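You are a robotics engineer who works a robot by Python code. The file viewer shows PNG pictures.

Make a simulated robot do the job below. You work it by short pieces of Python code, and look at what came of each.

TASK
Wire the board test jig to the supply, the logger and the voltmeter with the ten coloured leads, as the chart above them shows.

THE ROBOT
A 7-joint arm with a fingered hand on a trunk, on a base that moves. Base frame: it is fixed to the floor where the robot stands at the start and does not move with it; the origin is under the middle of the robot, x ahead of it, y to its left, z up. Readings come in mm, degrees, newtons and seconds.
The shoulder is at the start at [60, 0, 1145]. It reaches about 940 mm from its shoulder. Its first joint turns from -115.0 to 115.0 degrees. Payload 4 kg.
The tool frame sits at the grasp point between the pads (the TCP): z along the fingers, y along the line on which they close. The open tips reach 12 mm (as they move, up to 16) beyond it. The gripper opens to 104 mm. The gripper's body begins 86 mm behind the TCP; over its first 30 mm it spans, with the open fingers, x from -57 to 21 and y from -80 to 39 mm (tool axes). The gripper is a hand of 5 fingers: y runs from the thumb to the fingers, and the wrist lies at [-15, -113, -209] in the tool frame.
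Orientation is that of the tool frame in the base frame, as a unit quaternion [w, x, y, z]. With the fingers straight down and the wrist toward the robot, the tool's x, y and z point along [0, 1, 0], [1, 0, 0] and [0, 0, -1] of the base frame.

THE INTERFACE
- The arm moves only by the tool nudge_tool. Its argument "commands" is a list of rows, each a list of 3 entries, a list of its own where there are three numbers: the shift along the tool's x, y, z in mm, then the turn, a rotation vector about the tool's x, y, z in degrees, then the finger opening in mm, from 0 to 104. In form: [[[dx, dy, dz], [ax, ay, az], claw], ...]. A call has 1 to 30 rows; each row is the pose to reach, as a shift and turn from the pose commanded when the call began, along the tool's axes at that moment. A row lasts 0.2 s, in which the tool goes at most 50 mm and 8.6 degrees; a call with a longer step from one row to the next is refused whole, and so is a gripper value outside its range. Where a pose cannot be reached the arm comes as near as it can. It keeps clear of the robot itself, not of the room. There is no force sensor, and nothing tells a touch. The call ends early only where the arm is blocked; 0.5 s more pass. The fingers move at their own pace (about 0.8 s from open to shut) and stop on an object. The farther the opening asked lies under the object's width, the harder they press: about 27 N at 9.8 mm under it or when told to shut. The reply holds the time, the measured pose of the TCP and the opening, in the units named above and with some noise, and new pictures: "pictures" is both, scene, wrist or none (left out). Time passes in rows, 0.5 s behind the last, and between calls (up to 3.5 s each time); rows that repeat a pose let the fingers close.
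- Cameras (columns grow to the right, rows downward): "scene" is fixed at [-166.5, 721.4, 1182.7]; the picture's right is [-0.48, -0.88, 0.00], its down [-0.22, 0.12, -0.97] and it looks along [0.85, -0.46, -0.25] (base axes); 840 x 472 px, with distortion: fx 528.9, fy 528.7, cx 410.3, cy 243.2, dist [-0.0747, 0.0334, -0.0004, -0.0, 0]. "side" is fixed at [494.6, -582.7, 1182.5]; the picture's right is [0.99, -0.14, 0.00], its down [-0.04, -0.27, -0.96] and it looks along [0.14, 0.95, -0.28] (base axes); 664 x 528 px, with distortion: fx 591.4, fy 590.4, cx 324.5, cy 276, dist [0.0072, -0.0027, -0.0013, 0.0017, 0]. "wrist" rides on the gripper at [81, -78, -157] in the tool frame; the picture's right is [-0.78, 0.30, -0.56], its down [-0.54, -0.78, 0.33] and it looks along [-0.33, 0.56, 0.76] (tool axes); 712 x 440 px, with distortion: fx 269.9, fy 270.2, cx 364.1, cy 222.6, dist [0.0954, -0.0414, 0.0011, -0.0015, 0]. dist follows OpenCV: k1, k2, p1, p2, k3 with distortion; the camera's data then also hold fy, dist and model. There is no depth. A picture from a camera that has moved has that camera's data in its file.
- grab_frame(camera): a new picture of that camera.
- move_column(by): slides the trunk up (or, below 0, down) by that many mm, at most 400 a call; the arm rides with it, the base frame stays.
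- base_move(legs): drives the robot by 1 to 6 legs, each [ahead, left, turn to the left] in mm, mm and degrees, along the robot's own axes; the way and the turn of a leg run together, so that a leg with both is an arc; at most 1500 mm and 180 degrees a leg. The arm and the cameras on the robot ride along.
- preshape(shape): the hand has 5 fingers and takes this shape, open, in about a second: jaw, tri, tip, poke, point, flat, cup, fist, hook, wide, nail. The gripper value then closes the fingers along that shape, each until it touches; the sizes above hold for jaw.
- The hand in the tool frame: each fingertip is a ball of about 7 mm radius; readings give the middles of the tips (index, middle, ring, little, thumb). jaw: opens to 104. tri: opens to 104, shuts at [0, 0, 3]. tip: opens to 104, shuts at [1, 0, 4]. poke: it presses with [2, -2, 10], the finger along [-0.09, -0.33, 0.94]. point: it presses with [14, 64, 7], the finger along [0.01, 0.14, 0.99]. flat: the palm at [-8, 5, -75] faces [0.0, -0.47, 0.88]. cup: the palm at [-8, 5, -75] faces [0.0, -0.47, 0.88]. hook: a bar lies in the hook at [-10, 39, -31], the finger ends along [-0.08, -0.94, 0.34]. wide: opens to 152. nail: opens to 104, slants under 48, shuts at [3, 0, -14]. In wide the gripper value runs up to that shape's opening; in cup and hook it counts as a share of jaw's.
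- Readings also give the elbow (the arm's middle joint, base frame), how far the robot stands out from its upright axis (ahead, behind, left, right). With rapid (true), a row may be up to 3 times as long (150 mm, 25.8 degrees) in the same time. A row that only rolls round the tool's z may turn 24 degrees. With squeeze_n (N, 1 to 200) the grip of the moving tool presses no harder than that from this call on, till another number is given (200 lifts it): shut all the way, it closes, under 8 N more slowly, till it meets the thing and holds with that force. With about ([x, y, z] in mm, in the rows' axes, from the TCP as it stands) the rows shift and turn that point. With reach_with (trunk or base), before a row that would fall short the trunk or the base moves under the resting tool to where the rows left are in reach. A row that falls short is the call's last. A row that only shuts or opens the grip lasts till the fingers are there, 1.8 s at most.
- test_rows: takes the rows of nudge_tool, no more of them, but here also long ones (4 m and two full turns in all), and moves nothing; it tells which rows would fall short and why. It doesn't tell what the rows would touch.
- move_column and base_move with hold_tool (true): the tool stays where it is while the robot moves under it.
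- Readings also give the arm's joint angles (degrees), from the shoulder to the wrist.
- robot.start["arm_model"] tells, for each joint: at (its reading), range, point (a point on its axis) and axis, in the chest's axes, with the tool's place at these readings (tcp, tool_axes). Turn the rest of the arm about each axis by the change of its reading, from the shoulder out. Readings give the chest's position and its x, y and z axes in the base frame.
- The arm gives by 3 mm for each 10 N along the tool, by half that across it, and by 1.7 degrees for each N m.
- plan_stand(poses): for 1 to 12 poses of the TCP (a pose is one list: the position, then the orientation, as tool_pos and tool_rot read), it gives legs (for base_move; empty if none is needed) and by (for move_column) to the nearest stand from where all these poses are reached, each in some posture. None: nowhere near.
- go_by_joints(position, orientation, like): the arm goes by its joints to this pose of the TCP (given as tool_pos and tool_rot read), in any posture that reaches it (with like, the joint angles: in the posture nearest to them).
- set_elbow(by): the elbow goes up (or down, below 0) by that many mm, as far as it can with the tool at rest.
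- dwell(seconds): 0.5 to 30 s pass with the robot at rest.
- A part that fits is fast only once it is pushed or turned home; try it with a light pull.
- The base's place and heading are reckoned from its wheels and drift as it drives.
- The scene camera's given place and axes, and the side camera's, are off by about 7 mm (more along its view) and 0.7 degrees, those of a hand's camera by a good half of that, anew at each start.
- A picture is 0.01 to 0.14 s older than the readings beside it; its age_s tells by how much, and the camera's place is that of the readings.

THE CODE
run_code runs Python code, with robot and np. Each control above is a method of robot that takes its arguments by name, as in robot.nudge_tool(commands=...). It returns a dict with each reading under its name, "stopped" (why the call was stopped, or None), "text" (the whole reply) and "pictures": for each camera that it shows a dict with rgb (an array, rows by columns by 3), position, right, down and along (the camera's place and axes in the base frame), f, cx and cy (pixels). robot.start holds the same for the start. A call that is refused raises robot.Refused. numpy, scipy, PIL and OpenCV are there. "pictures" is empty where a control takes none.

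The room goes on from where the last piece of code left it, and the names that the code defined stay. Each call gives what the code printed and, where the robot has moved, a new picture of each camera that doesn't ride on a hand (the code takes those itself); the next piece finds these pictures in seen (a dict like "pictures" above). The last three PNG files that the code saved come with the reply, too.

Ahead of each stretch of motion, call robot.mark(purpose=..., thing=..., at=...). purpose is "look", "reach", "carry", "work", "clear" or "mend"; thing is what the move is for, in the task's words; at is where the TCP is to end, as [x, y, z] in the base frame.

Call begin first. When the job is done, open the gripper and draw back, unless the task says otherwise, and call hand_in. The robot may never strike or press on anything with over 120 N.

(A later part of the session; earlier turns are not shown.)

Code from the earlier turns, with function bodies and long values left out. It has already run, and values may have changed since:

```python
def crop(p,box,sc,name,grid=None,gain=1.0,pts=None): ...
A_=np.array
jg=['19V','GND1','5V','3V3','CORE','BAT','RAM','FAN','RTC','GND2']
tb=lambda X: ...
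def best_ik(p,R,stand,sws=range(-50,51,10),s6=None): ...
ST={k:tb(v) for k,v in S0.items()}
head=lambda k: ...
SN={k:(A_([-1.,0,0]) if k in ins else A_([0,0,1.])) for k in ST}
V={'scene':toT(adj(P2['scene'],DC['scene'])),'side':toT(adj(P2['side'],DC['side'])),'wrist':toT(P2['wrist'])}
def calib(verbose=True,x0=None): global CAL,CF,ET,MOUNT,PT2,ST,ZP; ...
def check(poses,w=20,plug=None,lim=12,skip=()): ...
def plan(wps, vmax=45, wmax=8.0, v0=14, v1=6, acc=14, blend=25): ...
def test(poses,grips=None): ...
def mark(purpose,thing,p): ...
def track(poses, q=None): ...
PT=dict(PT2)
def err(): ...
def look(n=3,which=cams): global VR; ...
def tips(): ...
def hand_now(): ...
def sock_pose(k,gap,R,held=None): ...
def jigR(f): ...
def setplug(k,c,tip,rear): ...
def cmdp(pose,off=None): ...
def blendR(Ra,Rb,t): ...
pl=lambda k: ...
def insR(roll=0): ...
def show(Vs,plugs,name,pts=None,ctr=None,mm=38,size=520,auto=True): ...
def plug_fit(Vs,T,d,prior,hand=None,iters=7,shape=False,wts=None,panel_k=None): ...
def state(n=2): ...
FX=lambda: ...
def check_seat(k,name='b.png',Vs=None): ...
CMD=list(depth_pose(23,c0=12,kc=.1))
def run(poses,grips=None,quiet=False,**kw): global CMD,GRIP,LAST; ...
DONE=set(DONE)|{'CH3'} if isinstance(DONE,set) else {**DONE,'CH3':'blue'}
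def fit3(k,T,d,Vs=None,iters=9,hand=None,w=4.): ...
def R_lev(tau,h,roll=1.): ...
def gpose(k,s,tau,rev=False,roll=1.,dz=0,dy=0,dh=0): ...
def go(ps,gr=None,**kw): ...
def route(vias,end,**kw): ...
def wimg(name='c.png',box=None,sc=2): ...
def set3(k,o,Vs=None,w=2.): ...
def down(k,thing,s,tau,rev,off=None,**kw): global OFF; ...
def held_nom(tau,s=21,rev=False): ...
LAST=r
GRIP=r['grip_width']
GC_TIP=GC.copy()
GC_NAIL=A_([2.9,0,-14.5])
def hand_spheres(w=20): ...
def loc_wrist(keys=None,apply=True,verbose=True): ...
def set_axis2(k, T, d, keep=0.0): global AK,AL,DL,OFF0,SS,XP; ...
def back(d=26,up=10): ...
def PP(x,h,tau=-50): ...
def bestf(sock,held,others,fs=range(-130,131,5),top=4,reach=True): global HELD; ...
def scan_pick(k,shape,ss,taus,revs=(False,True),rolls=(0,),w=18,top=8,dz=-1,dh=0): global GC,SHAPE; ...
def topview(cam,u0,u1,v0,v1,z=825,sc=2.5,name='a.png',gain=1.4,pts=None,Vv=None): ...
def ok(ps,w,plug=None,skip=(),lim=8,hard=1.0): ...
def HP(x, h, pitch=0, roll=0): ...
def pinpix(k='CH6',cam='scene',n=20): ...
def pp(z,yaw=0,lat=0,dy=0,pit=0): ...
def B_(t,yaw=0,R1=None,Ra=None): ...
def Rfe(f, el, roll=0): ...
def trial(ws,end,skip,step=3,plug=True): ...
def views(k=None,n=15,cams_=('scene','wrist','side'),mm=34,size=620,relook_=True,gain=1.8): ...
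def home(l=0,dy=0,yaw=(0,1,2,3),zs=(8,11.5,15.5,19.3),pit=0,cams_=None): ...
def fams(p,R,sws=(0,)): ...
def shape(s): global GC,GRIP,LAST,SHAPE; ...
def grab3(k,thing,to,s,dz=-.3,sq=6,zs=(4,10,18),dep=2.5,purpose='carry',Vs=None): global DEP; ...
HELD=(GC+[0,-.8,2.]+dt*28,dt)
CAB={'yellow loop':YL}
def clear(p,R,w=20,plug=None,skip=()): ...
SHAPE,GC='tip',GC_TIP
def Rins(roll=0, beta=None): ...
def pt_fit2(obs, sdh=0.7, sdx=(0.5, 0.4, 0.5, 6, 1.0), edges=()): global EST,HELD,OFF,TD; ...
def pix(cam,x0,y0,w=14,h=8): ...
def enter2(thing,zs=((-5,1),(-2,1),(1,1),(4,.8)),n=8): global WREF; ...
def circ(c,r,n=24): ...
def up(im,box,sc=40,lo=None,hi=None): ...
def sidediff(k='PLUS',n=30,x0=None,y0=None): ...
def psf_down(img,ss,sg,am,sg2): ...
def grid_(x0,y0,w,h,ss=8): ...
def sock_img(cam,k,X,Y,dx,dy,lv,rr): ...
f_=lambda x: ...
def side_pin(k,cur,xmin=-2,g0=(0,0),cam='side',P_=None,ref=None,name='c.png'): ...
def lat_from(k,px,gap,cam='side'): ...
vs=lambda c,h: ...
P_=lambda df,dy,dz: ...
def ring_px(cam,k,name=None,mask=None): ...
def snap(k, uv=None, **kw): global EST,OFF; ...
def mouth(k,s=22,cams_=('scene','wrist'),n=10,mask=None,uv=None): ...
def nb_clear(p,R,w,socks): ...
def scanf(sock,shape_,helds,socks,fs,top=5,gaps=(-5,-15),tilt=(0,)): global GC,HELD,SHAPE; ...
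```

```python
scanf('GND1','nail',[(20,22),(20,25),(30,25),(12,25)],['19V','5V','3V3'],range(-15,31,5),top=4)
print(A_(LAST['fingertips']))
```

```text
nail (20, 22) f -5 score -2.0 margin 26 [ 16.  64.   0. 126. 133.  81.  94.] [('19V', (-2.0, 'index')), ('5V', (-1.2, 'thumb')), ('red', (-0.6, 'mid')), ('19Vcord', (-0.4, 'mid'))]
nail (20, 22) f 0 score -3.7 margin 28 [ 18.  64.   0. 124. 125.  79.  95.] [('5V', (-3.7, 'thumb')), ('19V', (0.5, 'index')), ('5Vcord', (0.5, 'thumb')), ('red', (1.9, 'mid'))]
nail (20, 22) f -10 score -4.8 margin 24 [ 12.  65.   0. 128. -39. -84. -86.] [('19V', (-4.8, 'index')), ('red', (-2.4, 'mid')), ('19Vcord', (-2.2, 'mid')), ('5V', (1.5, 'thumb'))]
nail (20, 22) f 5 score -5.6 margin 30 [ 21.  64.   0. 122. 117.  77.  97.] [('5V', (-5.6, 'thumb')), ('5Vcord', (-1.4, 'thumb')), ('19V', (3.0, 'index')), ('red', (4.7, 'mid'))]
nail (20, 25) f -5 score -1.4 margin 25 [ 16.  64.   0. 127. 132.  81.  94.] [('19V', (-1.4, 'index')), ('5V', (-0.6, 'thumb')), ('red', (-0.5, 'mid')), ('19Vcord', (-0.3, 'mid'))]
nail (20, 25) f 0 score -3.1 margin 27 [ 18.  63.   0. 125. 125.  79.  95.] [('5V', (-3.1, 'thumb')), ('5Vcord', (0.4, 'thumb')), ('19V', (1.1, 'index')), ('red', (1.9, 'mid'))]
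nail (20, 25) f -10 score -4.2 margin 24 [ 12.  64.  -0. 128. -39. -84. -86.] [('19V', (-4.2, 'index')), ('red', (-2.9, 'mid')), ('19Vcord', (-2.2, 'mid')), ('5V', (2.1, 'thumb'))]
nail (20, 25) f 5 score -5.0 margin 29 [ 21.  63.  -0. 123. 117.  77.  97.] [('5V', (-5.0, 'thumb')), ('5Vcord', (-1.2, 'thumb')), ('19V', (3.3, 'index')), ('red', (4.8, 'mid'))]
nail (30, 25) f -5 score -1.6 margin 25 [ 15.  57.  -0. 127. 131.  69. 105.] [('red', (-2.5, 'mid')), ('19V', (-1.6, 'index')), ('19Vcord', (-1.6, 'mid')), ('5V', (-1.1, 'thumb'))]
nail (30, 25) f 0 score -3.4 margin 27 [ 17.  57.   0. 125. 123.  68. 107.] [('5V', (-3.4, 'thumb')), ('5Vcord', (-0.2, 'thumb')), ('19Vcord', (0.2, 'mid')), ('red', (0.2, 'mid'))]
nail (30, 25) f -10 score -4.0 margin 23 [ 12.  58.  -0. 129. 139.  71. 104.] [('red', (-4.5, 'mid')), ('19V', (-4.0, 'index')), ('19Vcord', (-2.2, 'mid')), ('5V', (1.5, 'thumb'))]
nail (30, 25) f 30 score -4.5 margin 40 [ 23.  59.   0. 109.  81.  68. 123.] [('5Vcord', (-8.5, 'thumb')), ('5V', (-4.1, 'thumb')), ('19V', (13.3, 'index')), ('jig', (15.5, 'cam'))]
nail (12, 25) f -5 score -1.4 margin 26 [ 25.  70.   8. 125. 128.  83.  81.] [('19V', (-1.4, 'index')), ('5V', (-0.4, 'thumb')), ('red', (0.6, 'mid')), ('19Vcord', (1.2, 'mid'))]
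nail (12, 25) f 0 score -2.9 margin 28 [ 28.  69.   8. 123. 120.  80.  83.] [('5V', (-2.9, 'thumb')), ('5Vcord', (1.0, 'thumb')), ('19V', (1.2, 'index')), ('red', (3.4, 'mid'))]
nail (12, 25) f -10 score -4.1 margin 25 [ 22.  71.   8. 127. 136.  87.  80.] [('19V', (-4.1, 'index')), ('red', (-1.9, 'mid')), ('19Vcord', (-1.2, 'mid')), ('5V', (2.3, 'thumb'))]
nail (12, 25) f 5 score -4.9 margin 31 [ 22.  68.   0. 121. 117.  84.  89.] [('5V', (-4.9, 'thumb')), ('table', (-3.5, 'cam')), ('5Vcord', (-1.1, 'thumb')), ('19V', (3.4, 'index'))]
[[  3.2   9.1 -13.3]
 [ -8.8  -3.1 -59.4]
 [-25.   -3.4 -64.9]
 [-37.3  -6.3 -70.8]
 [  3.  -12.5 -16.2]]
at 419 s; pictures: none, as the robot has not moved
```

```python
PT.pop('black1',None)
setplug('black2','scene',(404.5,387.5),(373,377.3)); setplug('brown2','scene',(452,374.7),(424.5,363.2))
setplug('brown1','scene',(283.5,366.5),(279,349)); 
for k,o in {'pink1':{'scene':[(287,422.5),(281.5,397.5)],'side':[(179.5,288.3),(204,288)]},'pink2':{'scene':[(313.5,418.5),(306,394)],'side':[(175.3,293),(200.5,293.5)]}}.items(): set3(k,o,w=1)
setplug('green2','scene',(389.7,346),(362.5,354.5)); setplug('green1','scene',(380,339.7),(352,346.5))
for k in ('green1','green2'):
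    T,R_=PT[k]; T=T+[0,0,0]; fit3(k,*pl(k),Vs={'scene':V['scene']},w=.8)
show(FX(),[pl(k) for k in ('green1','green2','black2','pink1','pink2','brown1')],'a.png',mm=150,size=800,auto=False)
scan_pick('pink1','tip',(18,),(0,10,20),w=21,top=6,dz=-1.6)
scan_pick('green2','tip',(12,18),(-20,-10,0,10,20),w=21,top=12,dz=-1.6)
```

```text
black2 [526.42 220.78 826.61] len 49.9 head -176.0
brown2 [494.41 155.14 826.61] len 49.3 head 173.4
brown1 [698.79 273.48 826.61] len 58.4 head 145.2
 len 50.9 0.7
pink1 [589.44 363.29 826.23] [630.91 335.35 826.46] head 146.0 pitch -0.3 0.02
 len 51.4 1.2
pink2 [571.35 338.79 826.16] [612.87 310.98 827.74] head 146.2 pitch -1.8 0.0
green2 [617.47 133.77 826.61] len 48.6 head -107.0
green1 [643.24 124.73 826.61] len 48.1 head -112.7
green1 [643.45 124.73 826.17] [662.3  171.04 826.89] head -112.1 pitch -0.8 0.0
green2 [618.25 133.58 826.66] [632.1  181.61 827.45] head -106.1 pitch -0.9 0.0
tip s 18 rev False tau 0 roll 0 clear -0.3 margin 40 [-33.  55.   0.  97. -66. -15.  47.] [(('pink2', 'thumb'), (-0.3, 0))]
tip s 18 rev False tau 10 roll 0 clear -0.3 margin 40 [ -29.   57.    0.   93.   92.   23. -109.] [(('pink2', 'thumb'), (-0.3, 0))]
tip s 18 rev False tau 20 roll 0 clear -0.3 margin 40 [-25.  60.   0.  88.  82.  33. -97.] [(('pink2', 'thumb'), (-0.3, 0)), (('table', 'ring'), (23.1, 0)), (('table', 'mid'), (24.6, 0))]
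tip s 18 rev True tau 10 roll 0 clear -0.5 margin 14 [ -40.   82.   20.   38.  148. -100.    2.] [(('pink2', 'index'), (-0.5, 0)), (('pink2', 'mid'), (15.5, 0)), (('pink2', 'ring'), (21.2, 0))]
tip s 18 rev True tau 0 roll 0 clear -0.6 margin 11 [-52.  84. -30.  35.  19. 101. 159.] [(('pink2', 'index'), (-0.6, 0)), (('pink2', 'mid'), (17.4, 0)), (('pink2', 'ring'), (23.8, 0))]
tip s 18 rev True tau 20 roll 0 clear -0.6 margin 15 [-43.  82.  20.  39. 142. -99.  10.] [(('pink2', 'index'), (-0.6, 0)), (('pink2', 'mid'), (12.9, 0)), (('pink2', 'ring'), (18.8, 0))]
tip s 18 rev False tau -20 roll 0 clear -0.3 margin 33 [ -22.   66.  -21.   76. -130.  -81.  -10.] [(('green1', 'thumb'), (-0.3, 0)), (('red', 'thumb'), (2.7, 0)), (('red', 'wrist'), (5.3, 0))]
tip s 18 rev False tau -10 roll 0 clear -0.3 margin 31 [  15.   77.   50.   72.  -24.   75. -139.] [(('green1', 'thumb'), (-0.3, 0)), (('red', 'thumb'), (5.8, 0)), (('red', 'wrist'), (19.4, 0))]
tip s 18 rev False tau 0 roll 0 clear -0.3 margin 33 [   6.   75.   41.   67.  -19.   80. -135.] [(('green1', 'thumb'), (-0.3, 0)), (('red', 'thumb'), (2.3, 0))]
tip s 18 rev False tau 10 roll 0 clear -0.3 margin 29 [  -8.   72.   21.   60.   -5.   85. -137.] [(('green1', 'thumb'), (-0.3, 0)), (('red', 'thumb'), (0.9, 0))]
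tip s 18 rev False tau 20 roll 0 clear -0.3 margin 22 [ -21.   75.   -0.   53.    8.   93. -139.] [(('green1', 'thumb'), (-0.3, 0)), (('red', 'thumb'), (0.7, 0)), (('table', 'ring'), (23.1, 0))]
tip s 18 rev True tau 10 roll 0 clear -0.4 margin 36 [-25.  49.  -0. 116.  42. -26.   1.] [(('red', 'index'), (-0.4, 0)), (('green1', 'index'), (-0.2, 0)), (('red', 'mid'), (2.4, 0))]
tip s 18 rev True tau 20 roll 0 clear -0.4 margin 33 [-21.  51.   0. 119.  16. -32.  27.] [(('green1', 'index'), (-0.4, 0)), (('red', 'mid'), (1.2, 0)), (('red', 'index'), (2.6, 0))]
tip s 12 rev True tau 10 roll 0 clear -0.6 margin 35 [-25.  49.   0. 117.  40. -26.   2.] [(('green1', 'index'), (-0.6, 0)), (('red', 'index'), (0.8, 0)), (('red', 'mid'), (2.0, 0))]
tip s 12 rev True tau 20 roll 0 clear -0.8 margin 32 [-20.  51.  -0. 120.  14. -32.  28.] [(('green1', 'index'), (-0.8, 0)), (('red', 'mid'), (2.1, 0)), (('jig', 'lit'), (2.2, 0))]
tip s 12 rev False tau -20 roll 0 clear -0.9 margin 32 [ -22.   66.  -22.   77. -131.  -81.  -11.] [(('green1', 'thumb'), (-0.9, 0)), (('red', 'thumb'), (1.1, 0)), (('red', 'wrist'), (3.8, 0))]
tip s 12 rev False tau -10 roll 0 clear -0.9 margin 31 [  16.   77.   51.   73.  -25.   75. -139.] [(('green1', 'thumb'), (-0.9, 0)), (('red', 'thumb'), (6.1, 0)), (('red', 'wrist'), (16.1, 0))]
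tip s 12 rev False tau 0 roll 0 clear -0.9 margin 34 [   7.   74.   41.   68.  -20.   79. -136.] [(('green1', 'thumb'), (-0.9, 0)), (('red', 'thumb'), (4.1, 0))]
at 419 s; pictures: a.png
```

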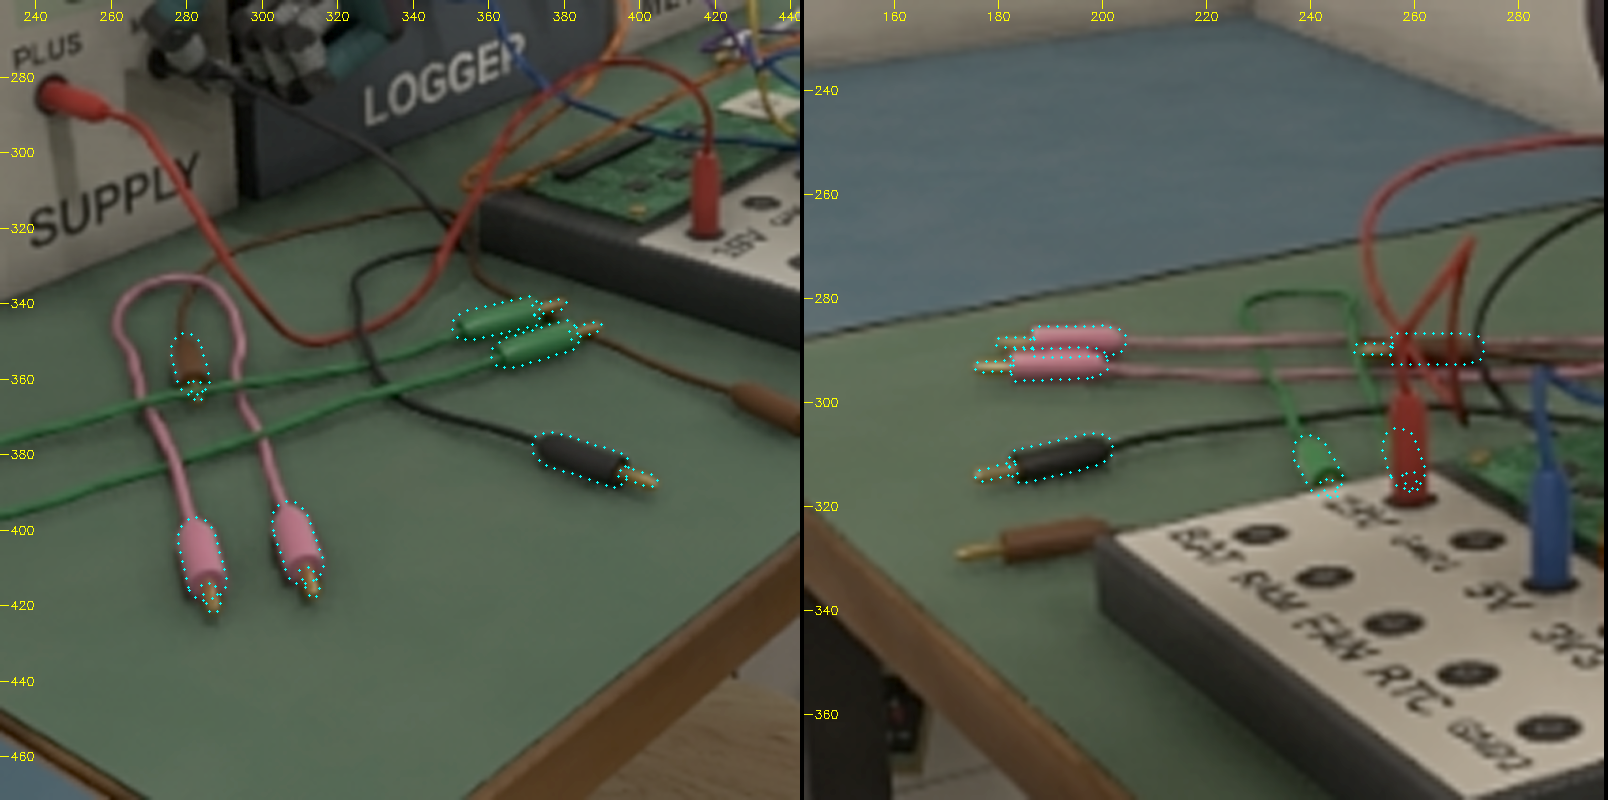

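```python
Rp=R_lev(18,head('pink1'),0)
mid=(A_([700,235,1010.]),blendR(CMD[1],Rp,.42))
ps=plan([CMD,(back(22,10),CMD[1]),(back(50,45)+[-15,0,0],blendR(CMD[1],Rp,.1)),mid],v0=8,acc=10,v1=14)
print(track(ps).round()[[0,3,-1]])
if ok(ps[1:],16,skip=('MINUS',)):
    mark('clear','black lead plug in MINUS',mid[0]); run([CMD],16,quiet=True); go(ps,16)
    mark('reach','pink lead plug lying across the green lead',gpose('pink1',18,18)[0]); shape('tip')
look(6); check_seat('MINUS')
```

```text
[[-31.  57. -25.  77.  26.  34. 102.]
 [-28.  45. -21.  86.  22.  30.  89.]
 [-10.  32.  11. 102.  10.  13.  49.]]
11 {} reach ok
at [ 700.4   233.17 1011.8 ] err [ 0.4  -1.83  1.8 ] grip 15.4 q [-14.  31.   6. 102.  20.  14.  40.]
[[-0.2, 57.9, 2.5], [-7.4, -3.9, -46.9], [-25.0, -7.3, -55.3], [-35.7, -8.6, -61.9], [0.1, -57.4, 2.5]] 99.3
  gap -3.5 dir [ 1.   -0.01 -0.  ] step 0.00 [0.34 0.31 0.15 0.57 0.33]
at 425 s; pictures: scene, side, b.png
```

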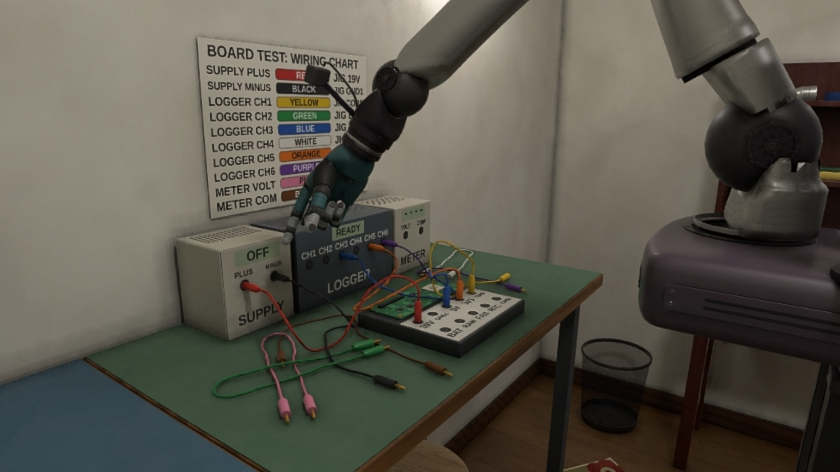

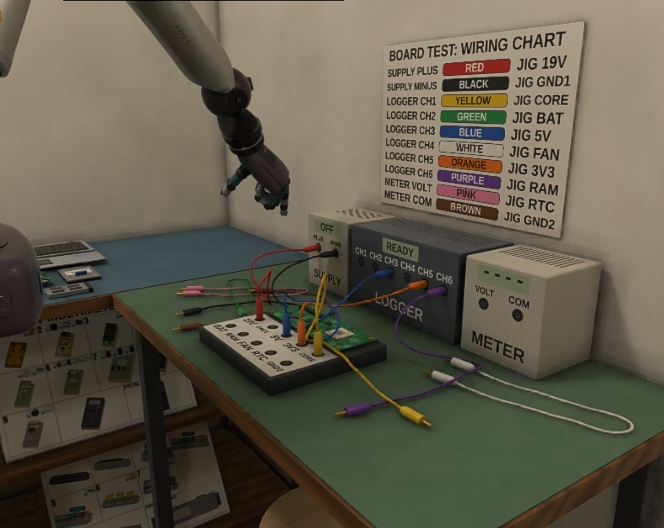

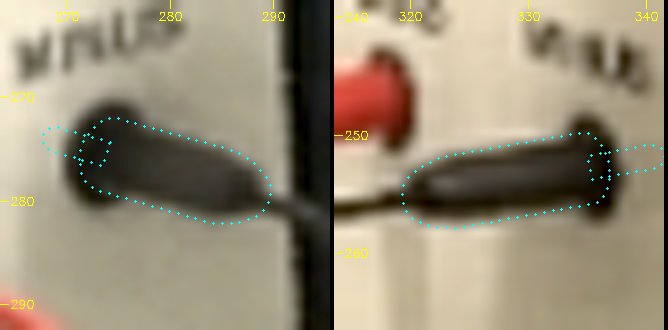

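```python
kw=dict(roll=1e-6,dz=-1.6)
gp=gpose('pink1',18,16,False,**kw); hp=cmdp((gp[0]+[0,0,16],gp[1]),A_([-.3,-.3,-.3]))
ps=route([(A_([640,320,940.]),.6),(hp[0]+[0,0,35],.97)],hp,v0=14,acc=12,v1=5)
gr=[8]*(len(ps)-4)+[21]*4; print(len(ps),track(ps).round()[[0,len(ps)//2,-1]])
if ok(ps,21,skip=('pink1',)): go(ps,gr)
look(1); look(3); T0=PT['pink1'][0]; T,d=fit3('pink1',*pl('pink1'),hand=hand_now(),w=2); print('moved',T-T0,'est-cmd',EST[0]-CMD[0],A_(LAST['fingertips'])[[0,4]]); show(V,[(T,d)],'a.png',tips(),mm=40,size=420)
```

```text
15 [[-15.  32.   6. 102.  25.  13.  33.]
 [  0.  47.  34. 100.  17.   5. -13.]
 [  2.  67.  42.  91. -13.  10. -28.]]
15 {('pink2', 'thumb'): (7.9, 14)} reach ok
at [618.49 344.28 846.6 ] err [ 0.41 -0.83  0.5 ] grip 21.0 q [  3.  67.  43.  92. -19.  10. -22.]
pink1 [592.54 363.53 826.99] [632.72 334.12 831.44] head 143.8 pitch -5.1 0.0
moved [3.1  0.24 0.76] est-cmd [ 1.58 -1.    0.44] [[  0.6  16.9   3.3]
 [ -0.6 -18.2   3.8]]
at 428 s; pictures: scene, side, a.png
```

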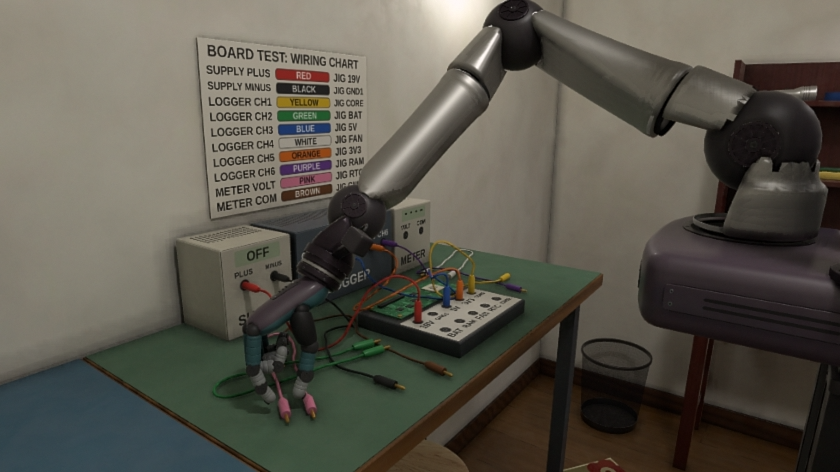

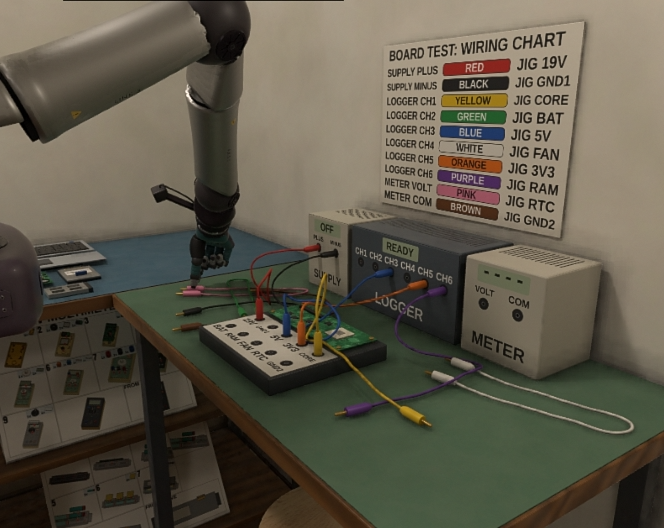

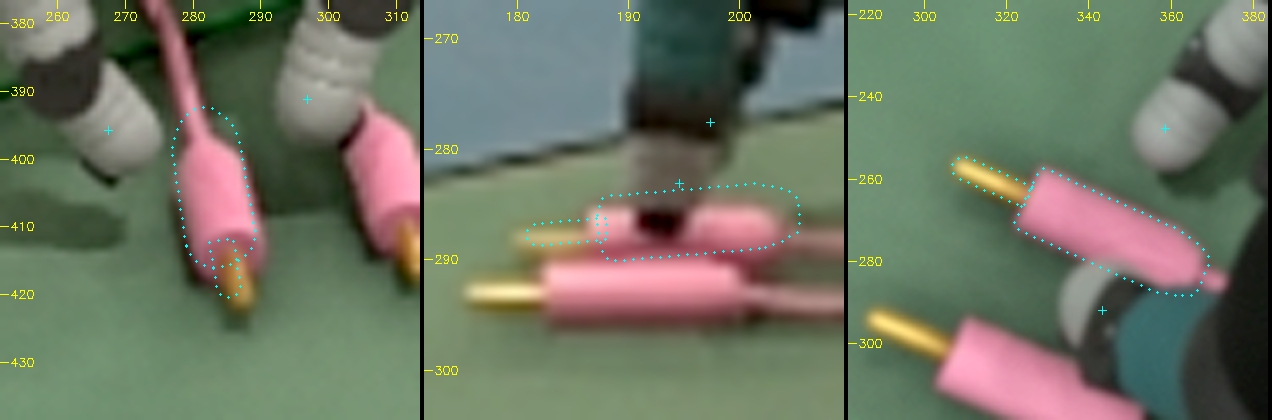

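```python
def wfit(k,z=None):
    T0,d0=pl(k); z=ZP if z is None else z
    T,d,inf=plug_fit({'wrist':V['wrist']},T0,d0,lambda T,d:np.r_[(T-T0)[:2]/4,(T[2]-z)/.02,d[2]/.001,(d-d0)[:2]/.2],hand_now(),iters=10)
    PT[k]=(T,T-50*d); print(k,T,'head %.1f'%head(k)); return T,d
T,R_=PT['pink1']; PT['pink1']=(A_([T[0],T[1],ZP]),A_([R_[0],R_[1],ZP])); wfit('pink1')
down('pink1','pink lead plug lying across the green lead',18,16,False,**kw)
show(V,[pl('pink1')],'a.png',tips(),mm=40,size=420)
```

```text
pink1 [592.73 363.6  826.61] head 146.2
loc: none
  give [-1.09  0.37  1.94] tips z [828.78 828.87] lateral [ 17.11 -17.79] s [16.27 16.24] span 34.9 [  0.6  16.9   3.3   0.6 -18.    3.1]
at 429 s; pictures: scene, side, a.png
```

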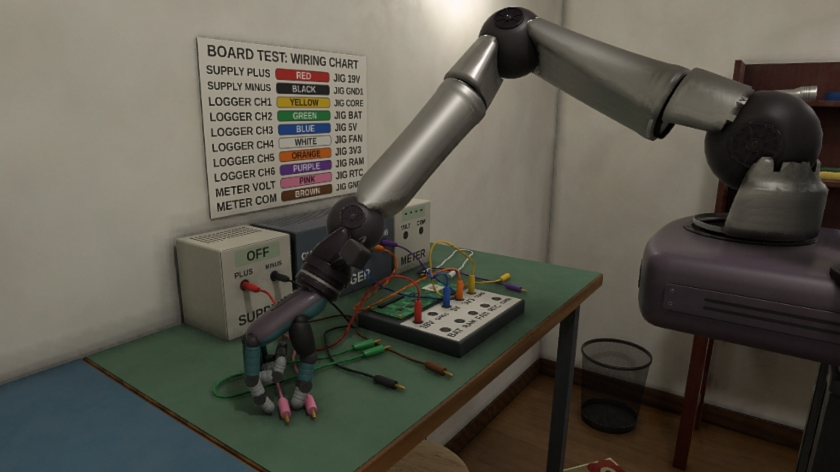

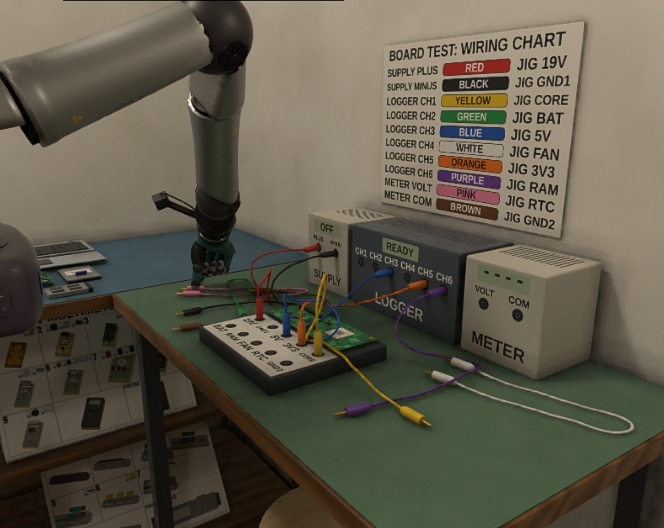

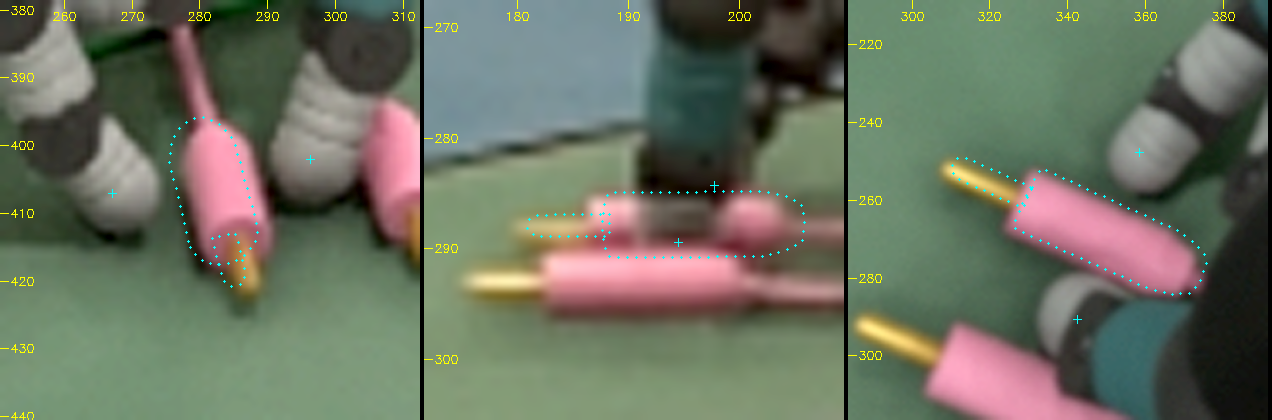

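```python
r=grab3('pink1','pink lead plug, off the green lead',(710,318,828),17,zs=(4,10,16),Vs={'wrist':V['wrist']} if False else None)
print(r,HELD)
fin=HP((710,319,828.2),112,0)
ws=[HP((655,335,846),138,0),HP((698,322,843),118,0),HP((709,319,835),112,0)]
ps=trial(ws,fin,('pink1',),step=2)
```

```text
loc: none
lifted: span 21.9 grip 4.4
dir [-0.85  0.53 -0.05] pitch 18.7 yaw -1.9 step 0.02 [0.08 0.06 0.17 0.16 0.17] s [17.95 17.82] past axis [-0.22 -0.37] y [12.16 -9.74]
depth 1.4
True (array([31.84, -3.66, 15.25]), array([ 0.95, -0.03,  0.32]))
9 {('red', 'palm'): (-5.6, 8), ('table', 'plug'): (0.1, 8), ('table', 'thumb'): (0.9, 8), ('table', 'index'): (1.5, 8), ('table', 'pin'): (4.4, 8), ('red', 'lit'): (8.2, 6)} reach ok
REFUSED [('red', 'palm')]
[[  2.  67.  42.  91. -13.  10. -26.]
 [  2.  66.  39.  89.  -5.   8. -27.]
 [ -2.  64.  33.  89. -85.   1.  69.]
 [-18.  59.  10.  89. -57.  -9.  63.]
 [-21.  60.   7.  88. -52. -10.  62.]]
max step [11.  4. 16.  1. 79.  8. 86.]
at 432 s; pictures: scene, side, a.png
```

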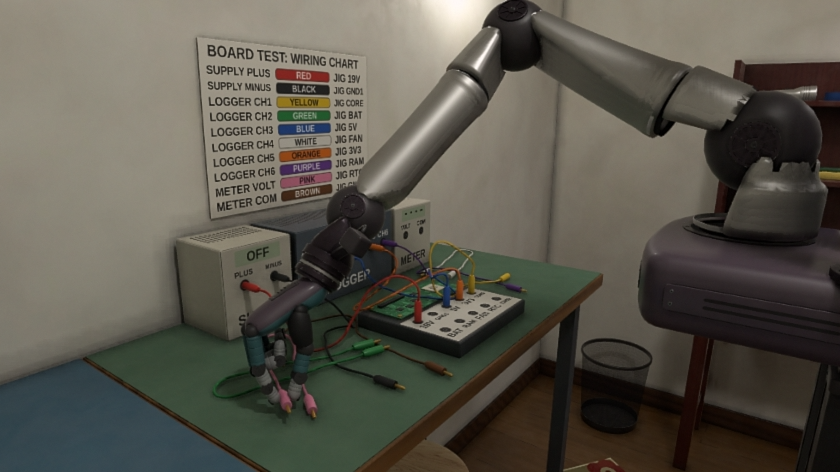

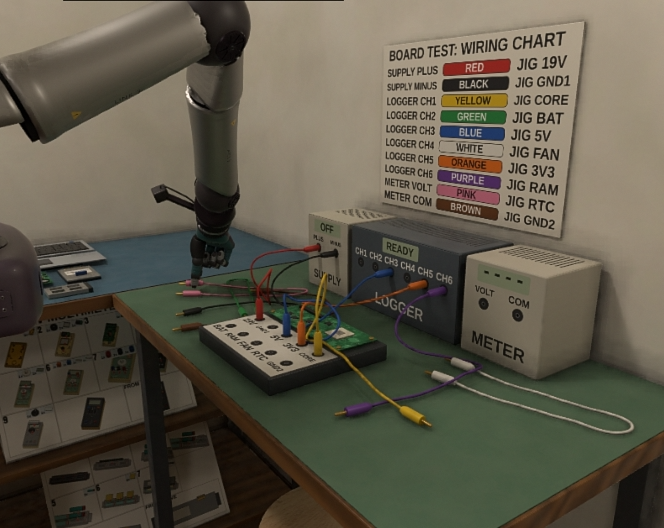

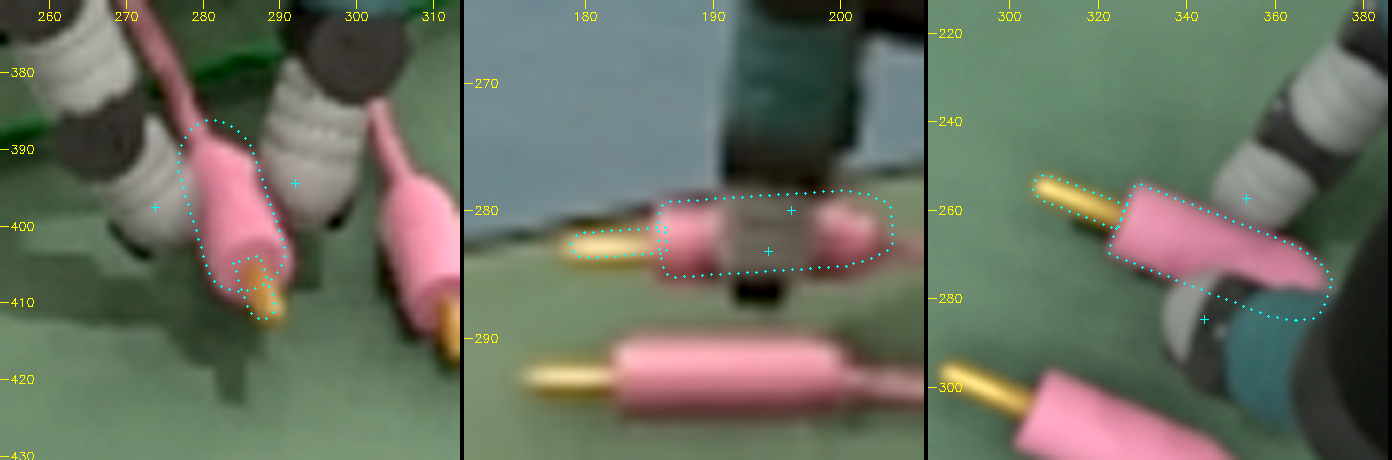

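```python
fin=HP((709,324,829.3),112,-6)
ws=[HP((655,337,846),138,-2),HP((698,327,843),118,-8),HP((708,324,836),112,-8)]
ps=plan([CMD]+ws+[fin],v0=10,v1=4,acc=8,vmax=22,wmax=6)
print(check(ps,10,HELD,10,('pink1',)),test(ps)[:80],len(ps))
mark('carry','pink lead plug, off the green lead',fin[0]); go(ps,0)
look(1); look(3); topview('scene',560,840,150,440,z=824,sc=3.2,name='a.png'); wimg('c.png',(200,140,480,400),4)
```

```text
{('table', 'plug'): (-0.2, 8), ('table', 'thumb'): (2.0, 8), ('table', 'pin'): (2.1, 8), ('table', 'index'): (2.6, 8), ('red', 'palm'): (9.1, 8)} every row is in reach
fingertips at the last pose, as now bent (base frame): [[5 9
at [711.42 322.69 835.2 ] err [ 1.73 -0.86  2.97] grip 4.5 q [-22.  59.  10.  88.   4.  -5.   4.]
at 434 s; pictures: scene, side, a.png, c.png
```

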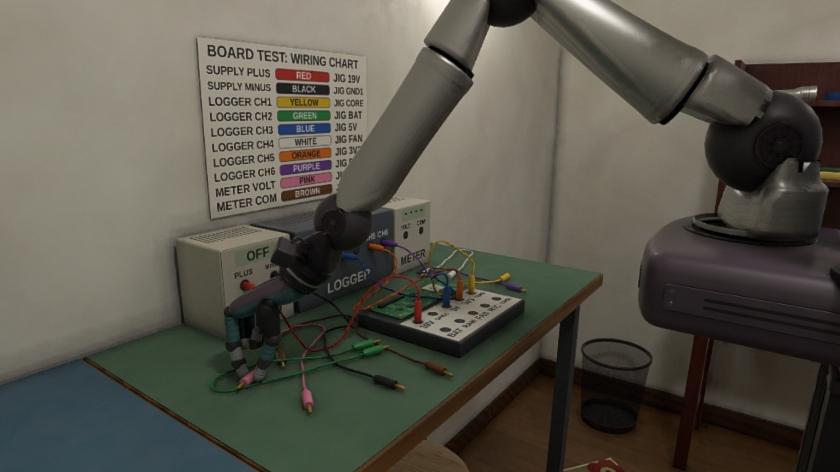

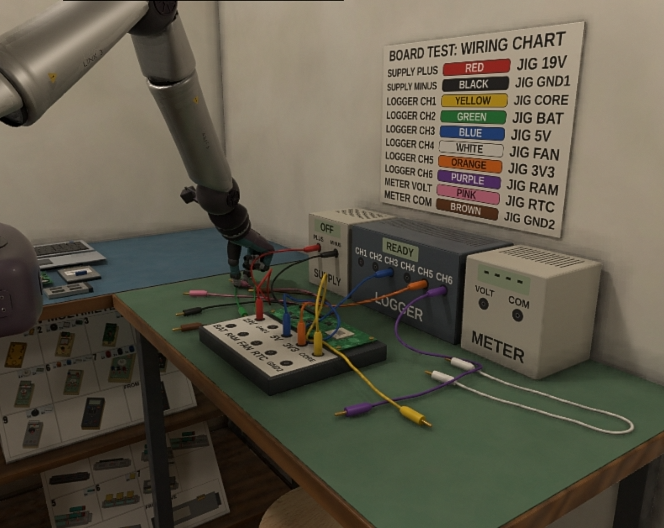

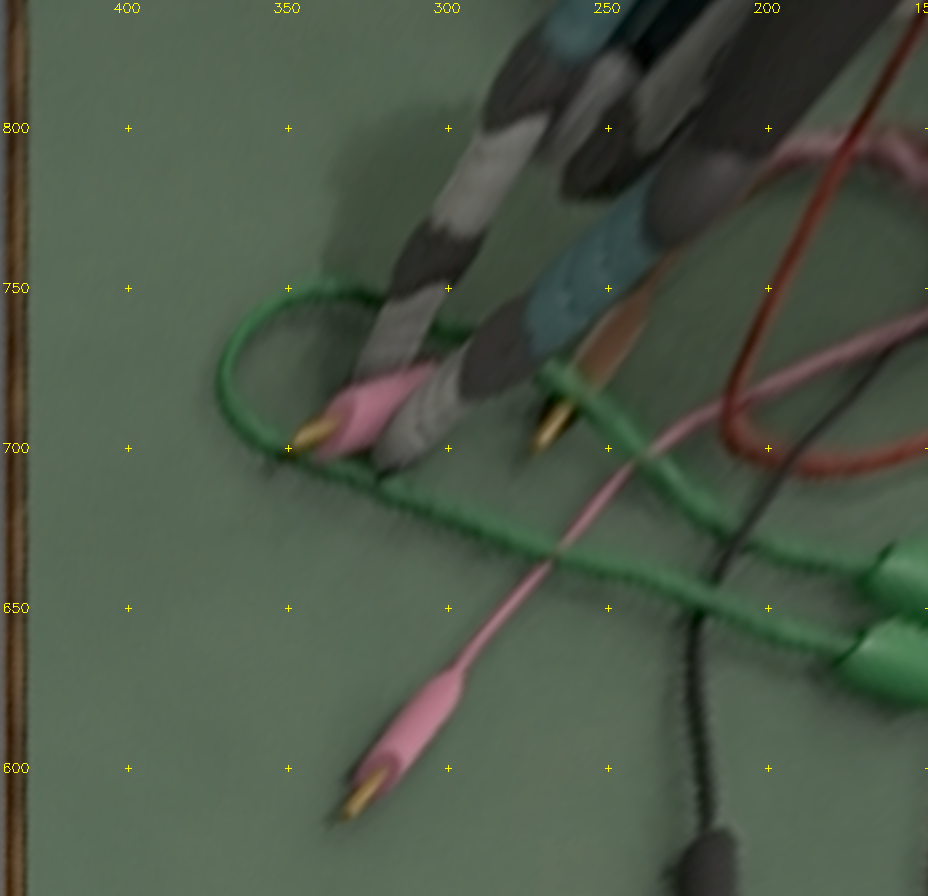

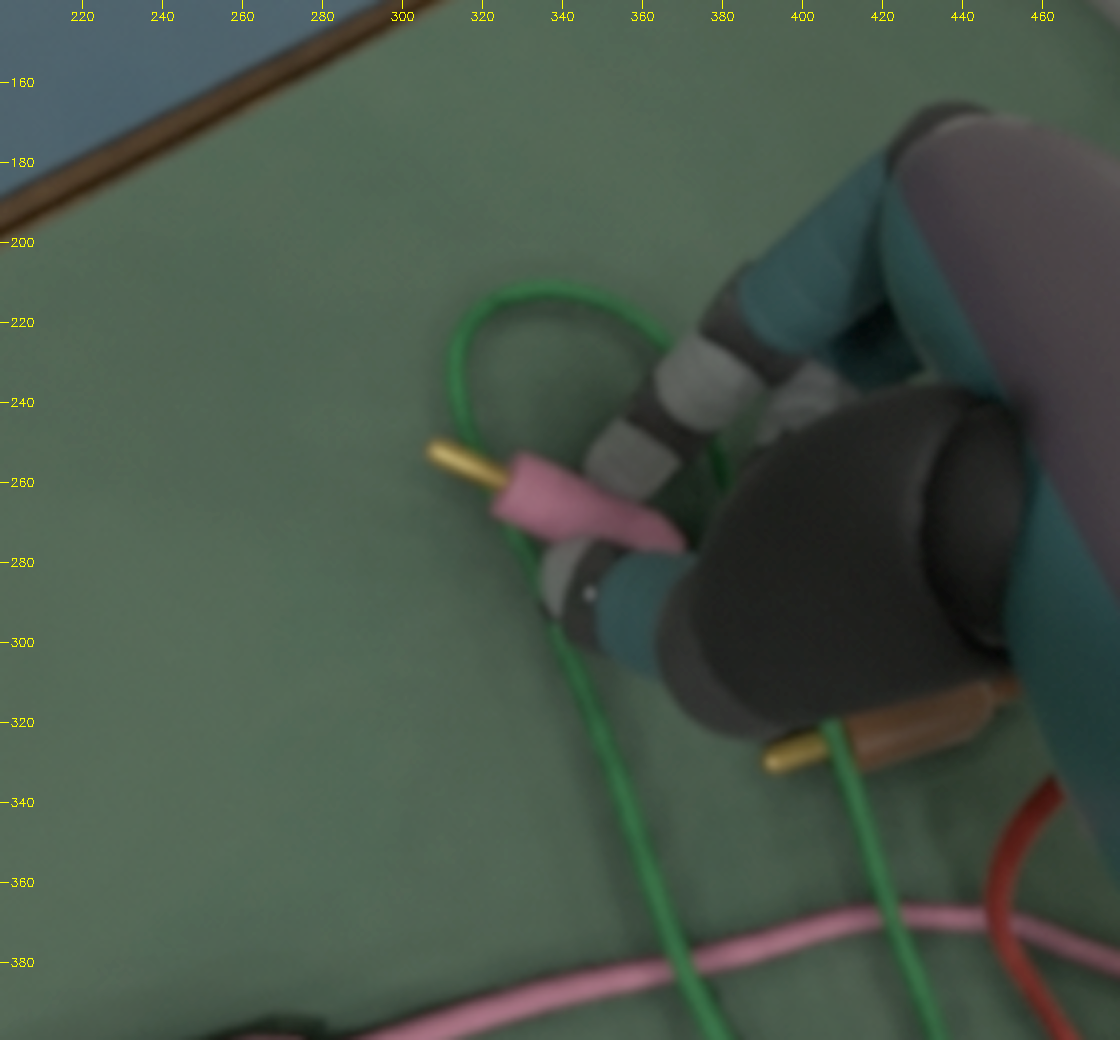

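```python
PT['pink1']=(EST[0]+EST[1]@HELD[0],EST[0]+EST[1]@(HELD[0]-50*HELD[1]))
kw=dict(roll=1e-6,dz=-1.6)
gp=gpose('green2',18,2,False,**kw); hp=cmdp((gp[0]+[0,0,18],gp[1]),A_([0,-.5,-.3]))
vs=lambda c,h:[(c+[0,0,28],0),(A_([655,310,905.]),.2),(A_([600,230,915.]),.7),(h+[-6,3,30],.98)]
ps=route(vs(CMD[0],hp[0]),hp,v0=8,acc=10,v1=5); print(track(ps).round()[::2]); print(ok(ps[1:],21,skip=('pink1','green2')))
```

```text
[[ -21.   59.   10.   88.    6.   -4.    1.]
 [ -17.   55.   15.   91.  -23.   -2.   23.]
 [   1.   56.   37.   95.  -57.    4.   31.]
 [  18.   68.   60.   95.  -60.   19.    6.]
 [  22.   72.   65.   93.  -42.   29.  -28.]
 [  22.   73.   65.   89.  -29.   39.  -54.]
 [  22.   73.   65.   86.  -25.   51.  -71.]
 [  20.   73.   65.   83.  -24.   62.  -84.]
 [  18.   75.   63.   77.  -27.   73.  -98.]
 [  15.   77.   62.   72.  -31.   82. -112.]
 [  13.   79.   61.   69.  -36.   87. -121.]
 [  12.   82.   60.   67.  -37.   87. -123.]]
22 {('red', 'thumb'): (7.2, 21)} reach ok
True
at 434 s; pictures: scene, side
```

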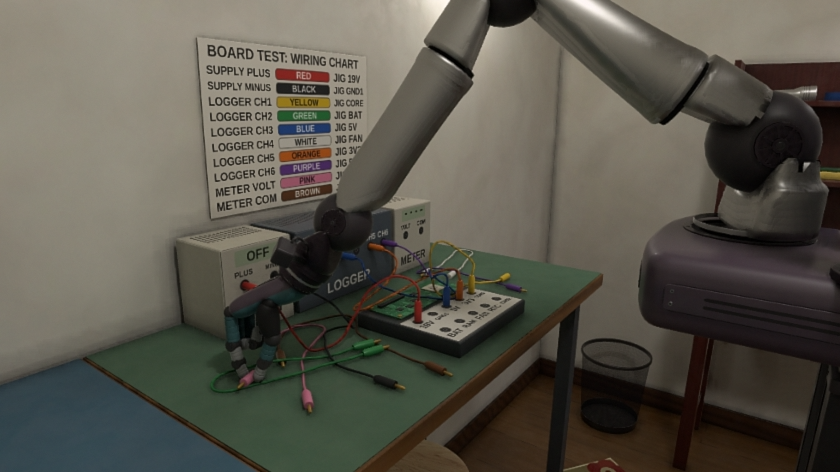

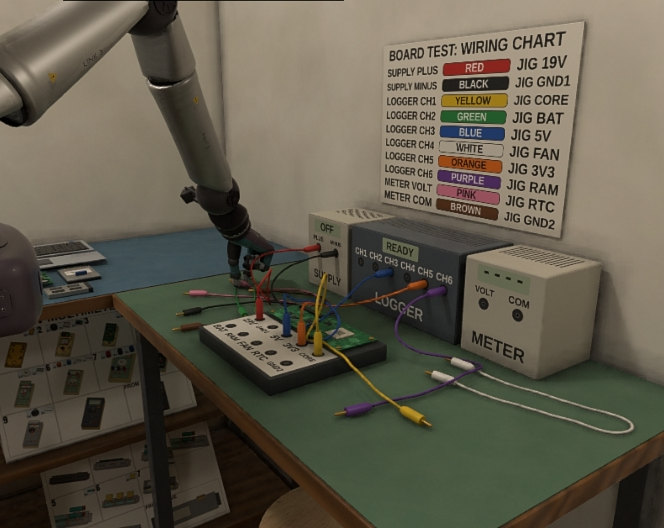

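```python
mark('clear','pink lead plug',ps[2][0]); run([(CMD[0]+[2,0,0],CMD[1])],21,quiet=True)
mark('reach','green lead plug lying across the black lead',gp[0]); go(ps,21)
look(1); look(3); loc_wrist(); print('est-cmd',EST[0]-CMD[0]); T0=PT['green2'][0]; T,d=wfit('green2'); print('moved',T-T0); show(V,[(T,d)],'a.png',tips(),mm=40,size=420)
topview('scene',470,840,60,440,z=824,sc=2.6,name='b.png')
```

```text
at [626.51 163.27 848.6 ] err [-0.43 -2.75  0.39] grip 20.7 q [  14.   86.   67.   67.  -44.   90. -120.]
loc ['GND1', 'BAT', 'RAM', 'FAN'] -> [ 0.03 -0.45 -0.34  0.07  0.01  0.05] max res px 0.1
est-cmd [-0.11 -2.54  0.36]
green2 [621.52 130.53 826.62] head -102.8
moved [ 3.27 -3.05 -0.04]
at 441 s; pictures: scene, side, a.png, b.png
```

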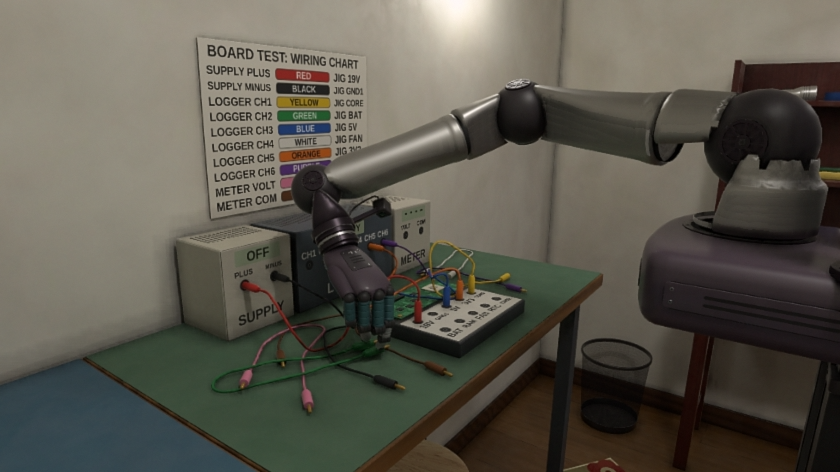

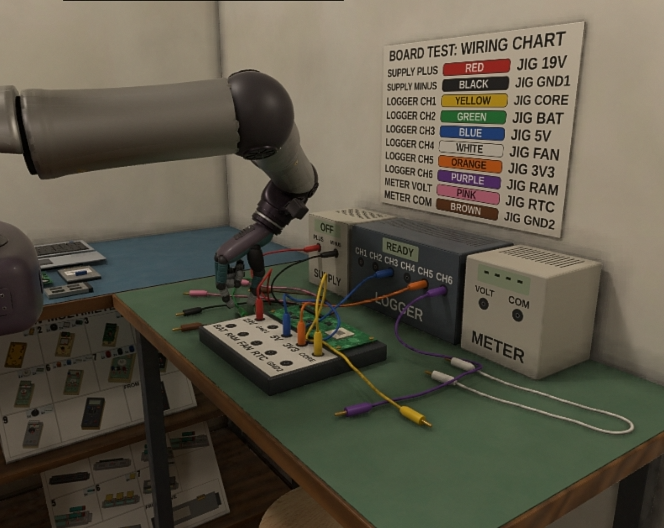

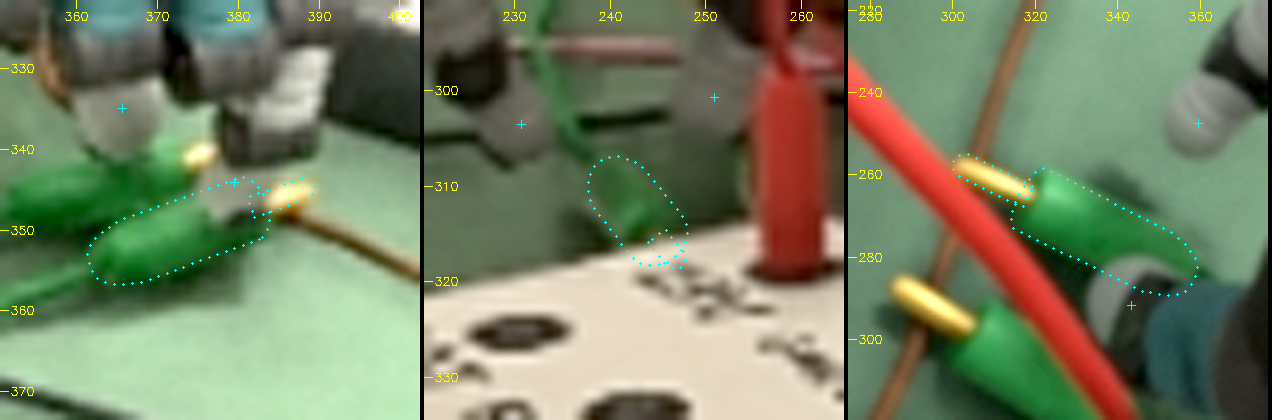

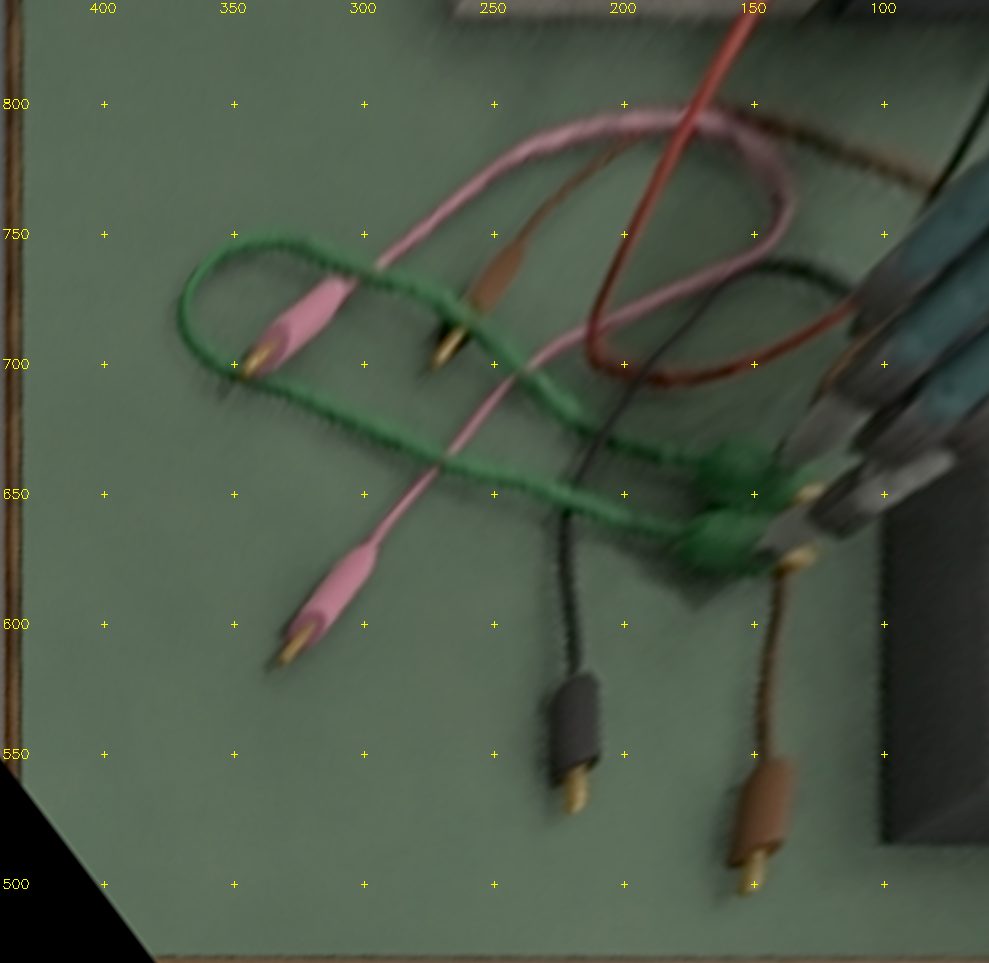

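```python
T,R_=PT['green2']; PT['green2']=(T+[-.5,.8,0],R_+[0,.8,0])
down('green2','green lead plug lying across the black lead',18,2,False,**kw)
show(V,[pl('green2')],'a.png',tips(),mm=40,size=420)
```

```text
give [0.08 1.17 2.35] tips z [828.56 829.15] lateral [ 18.5 -18. ] s [19.4 19.3] span 36.5 [ -0.3  17.8   3.7  -0.1 -18.7   3.1]
at 443 s; pictures: scene, side, a.png
```

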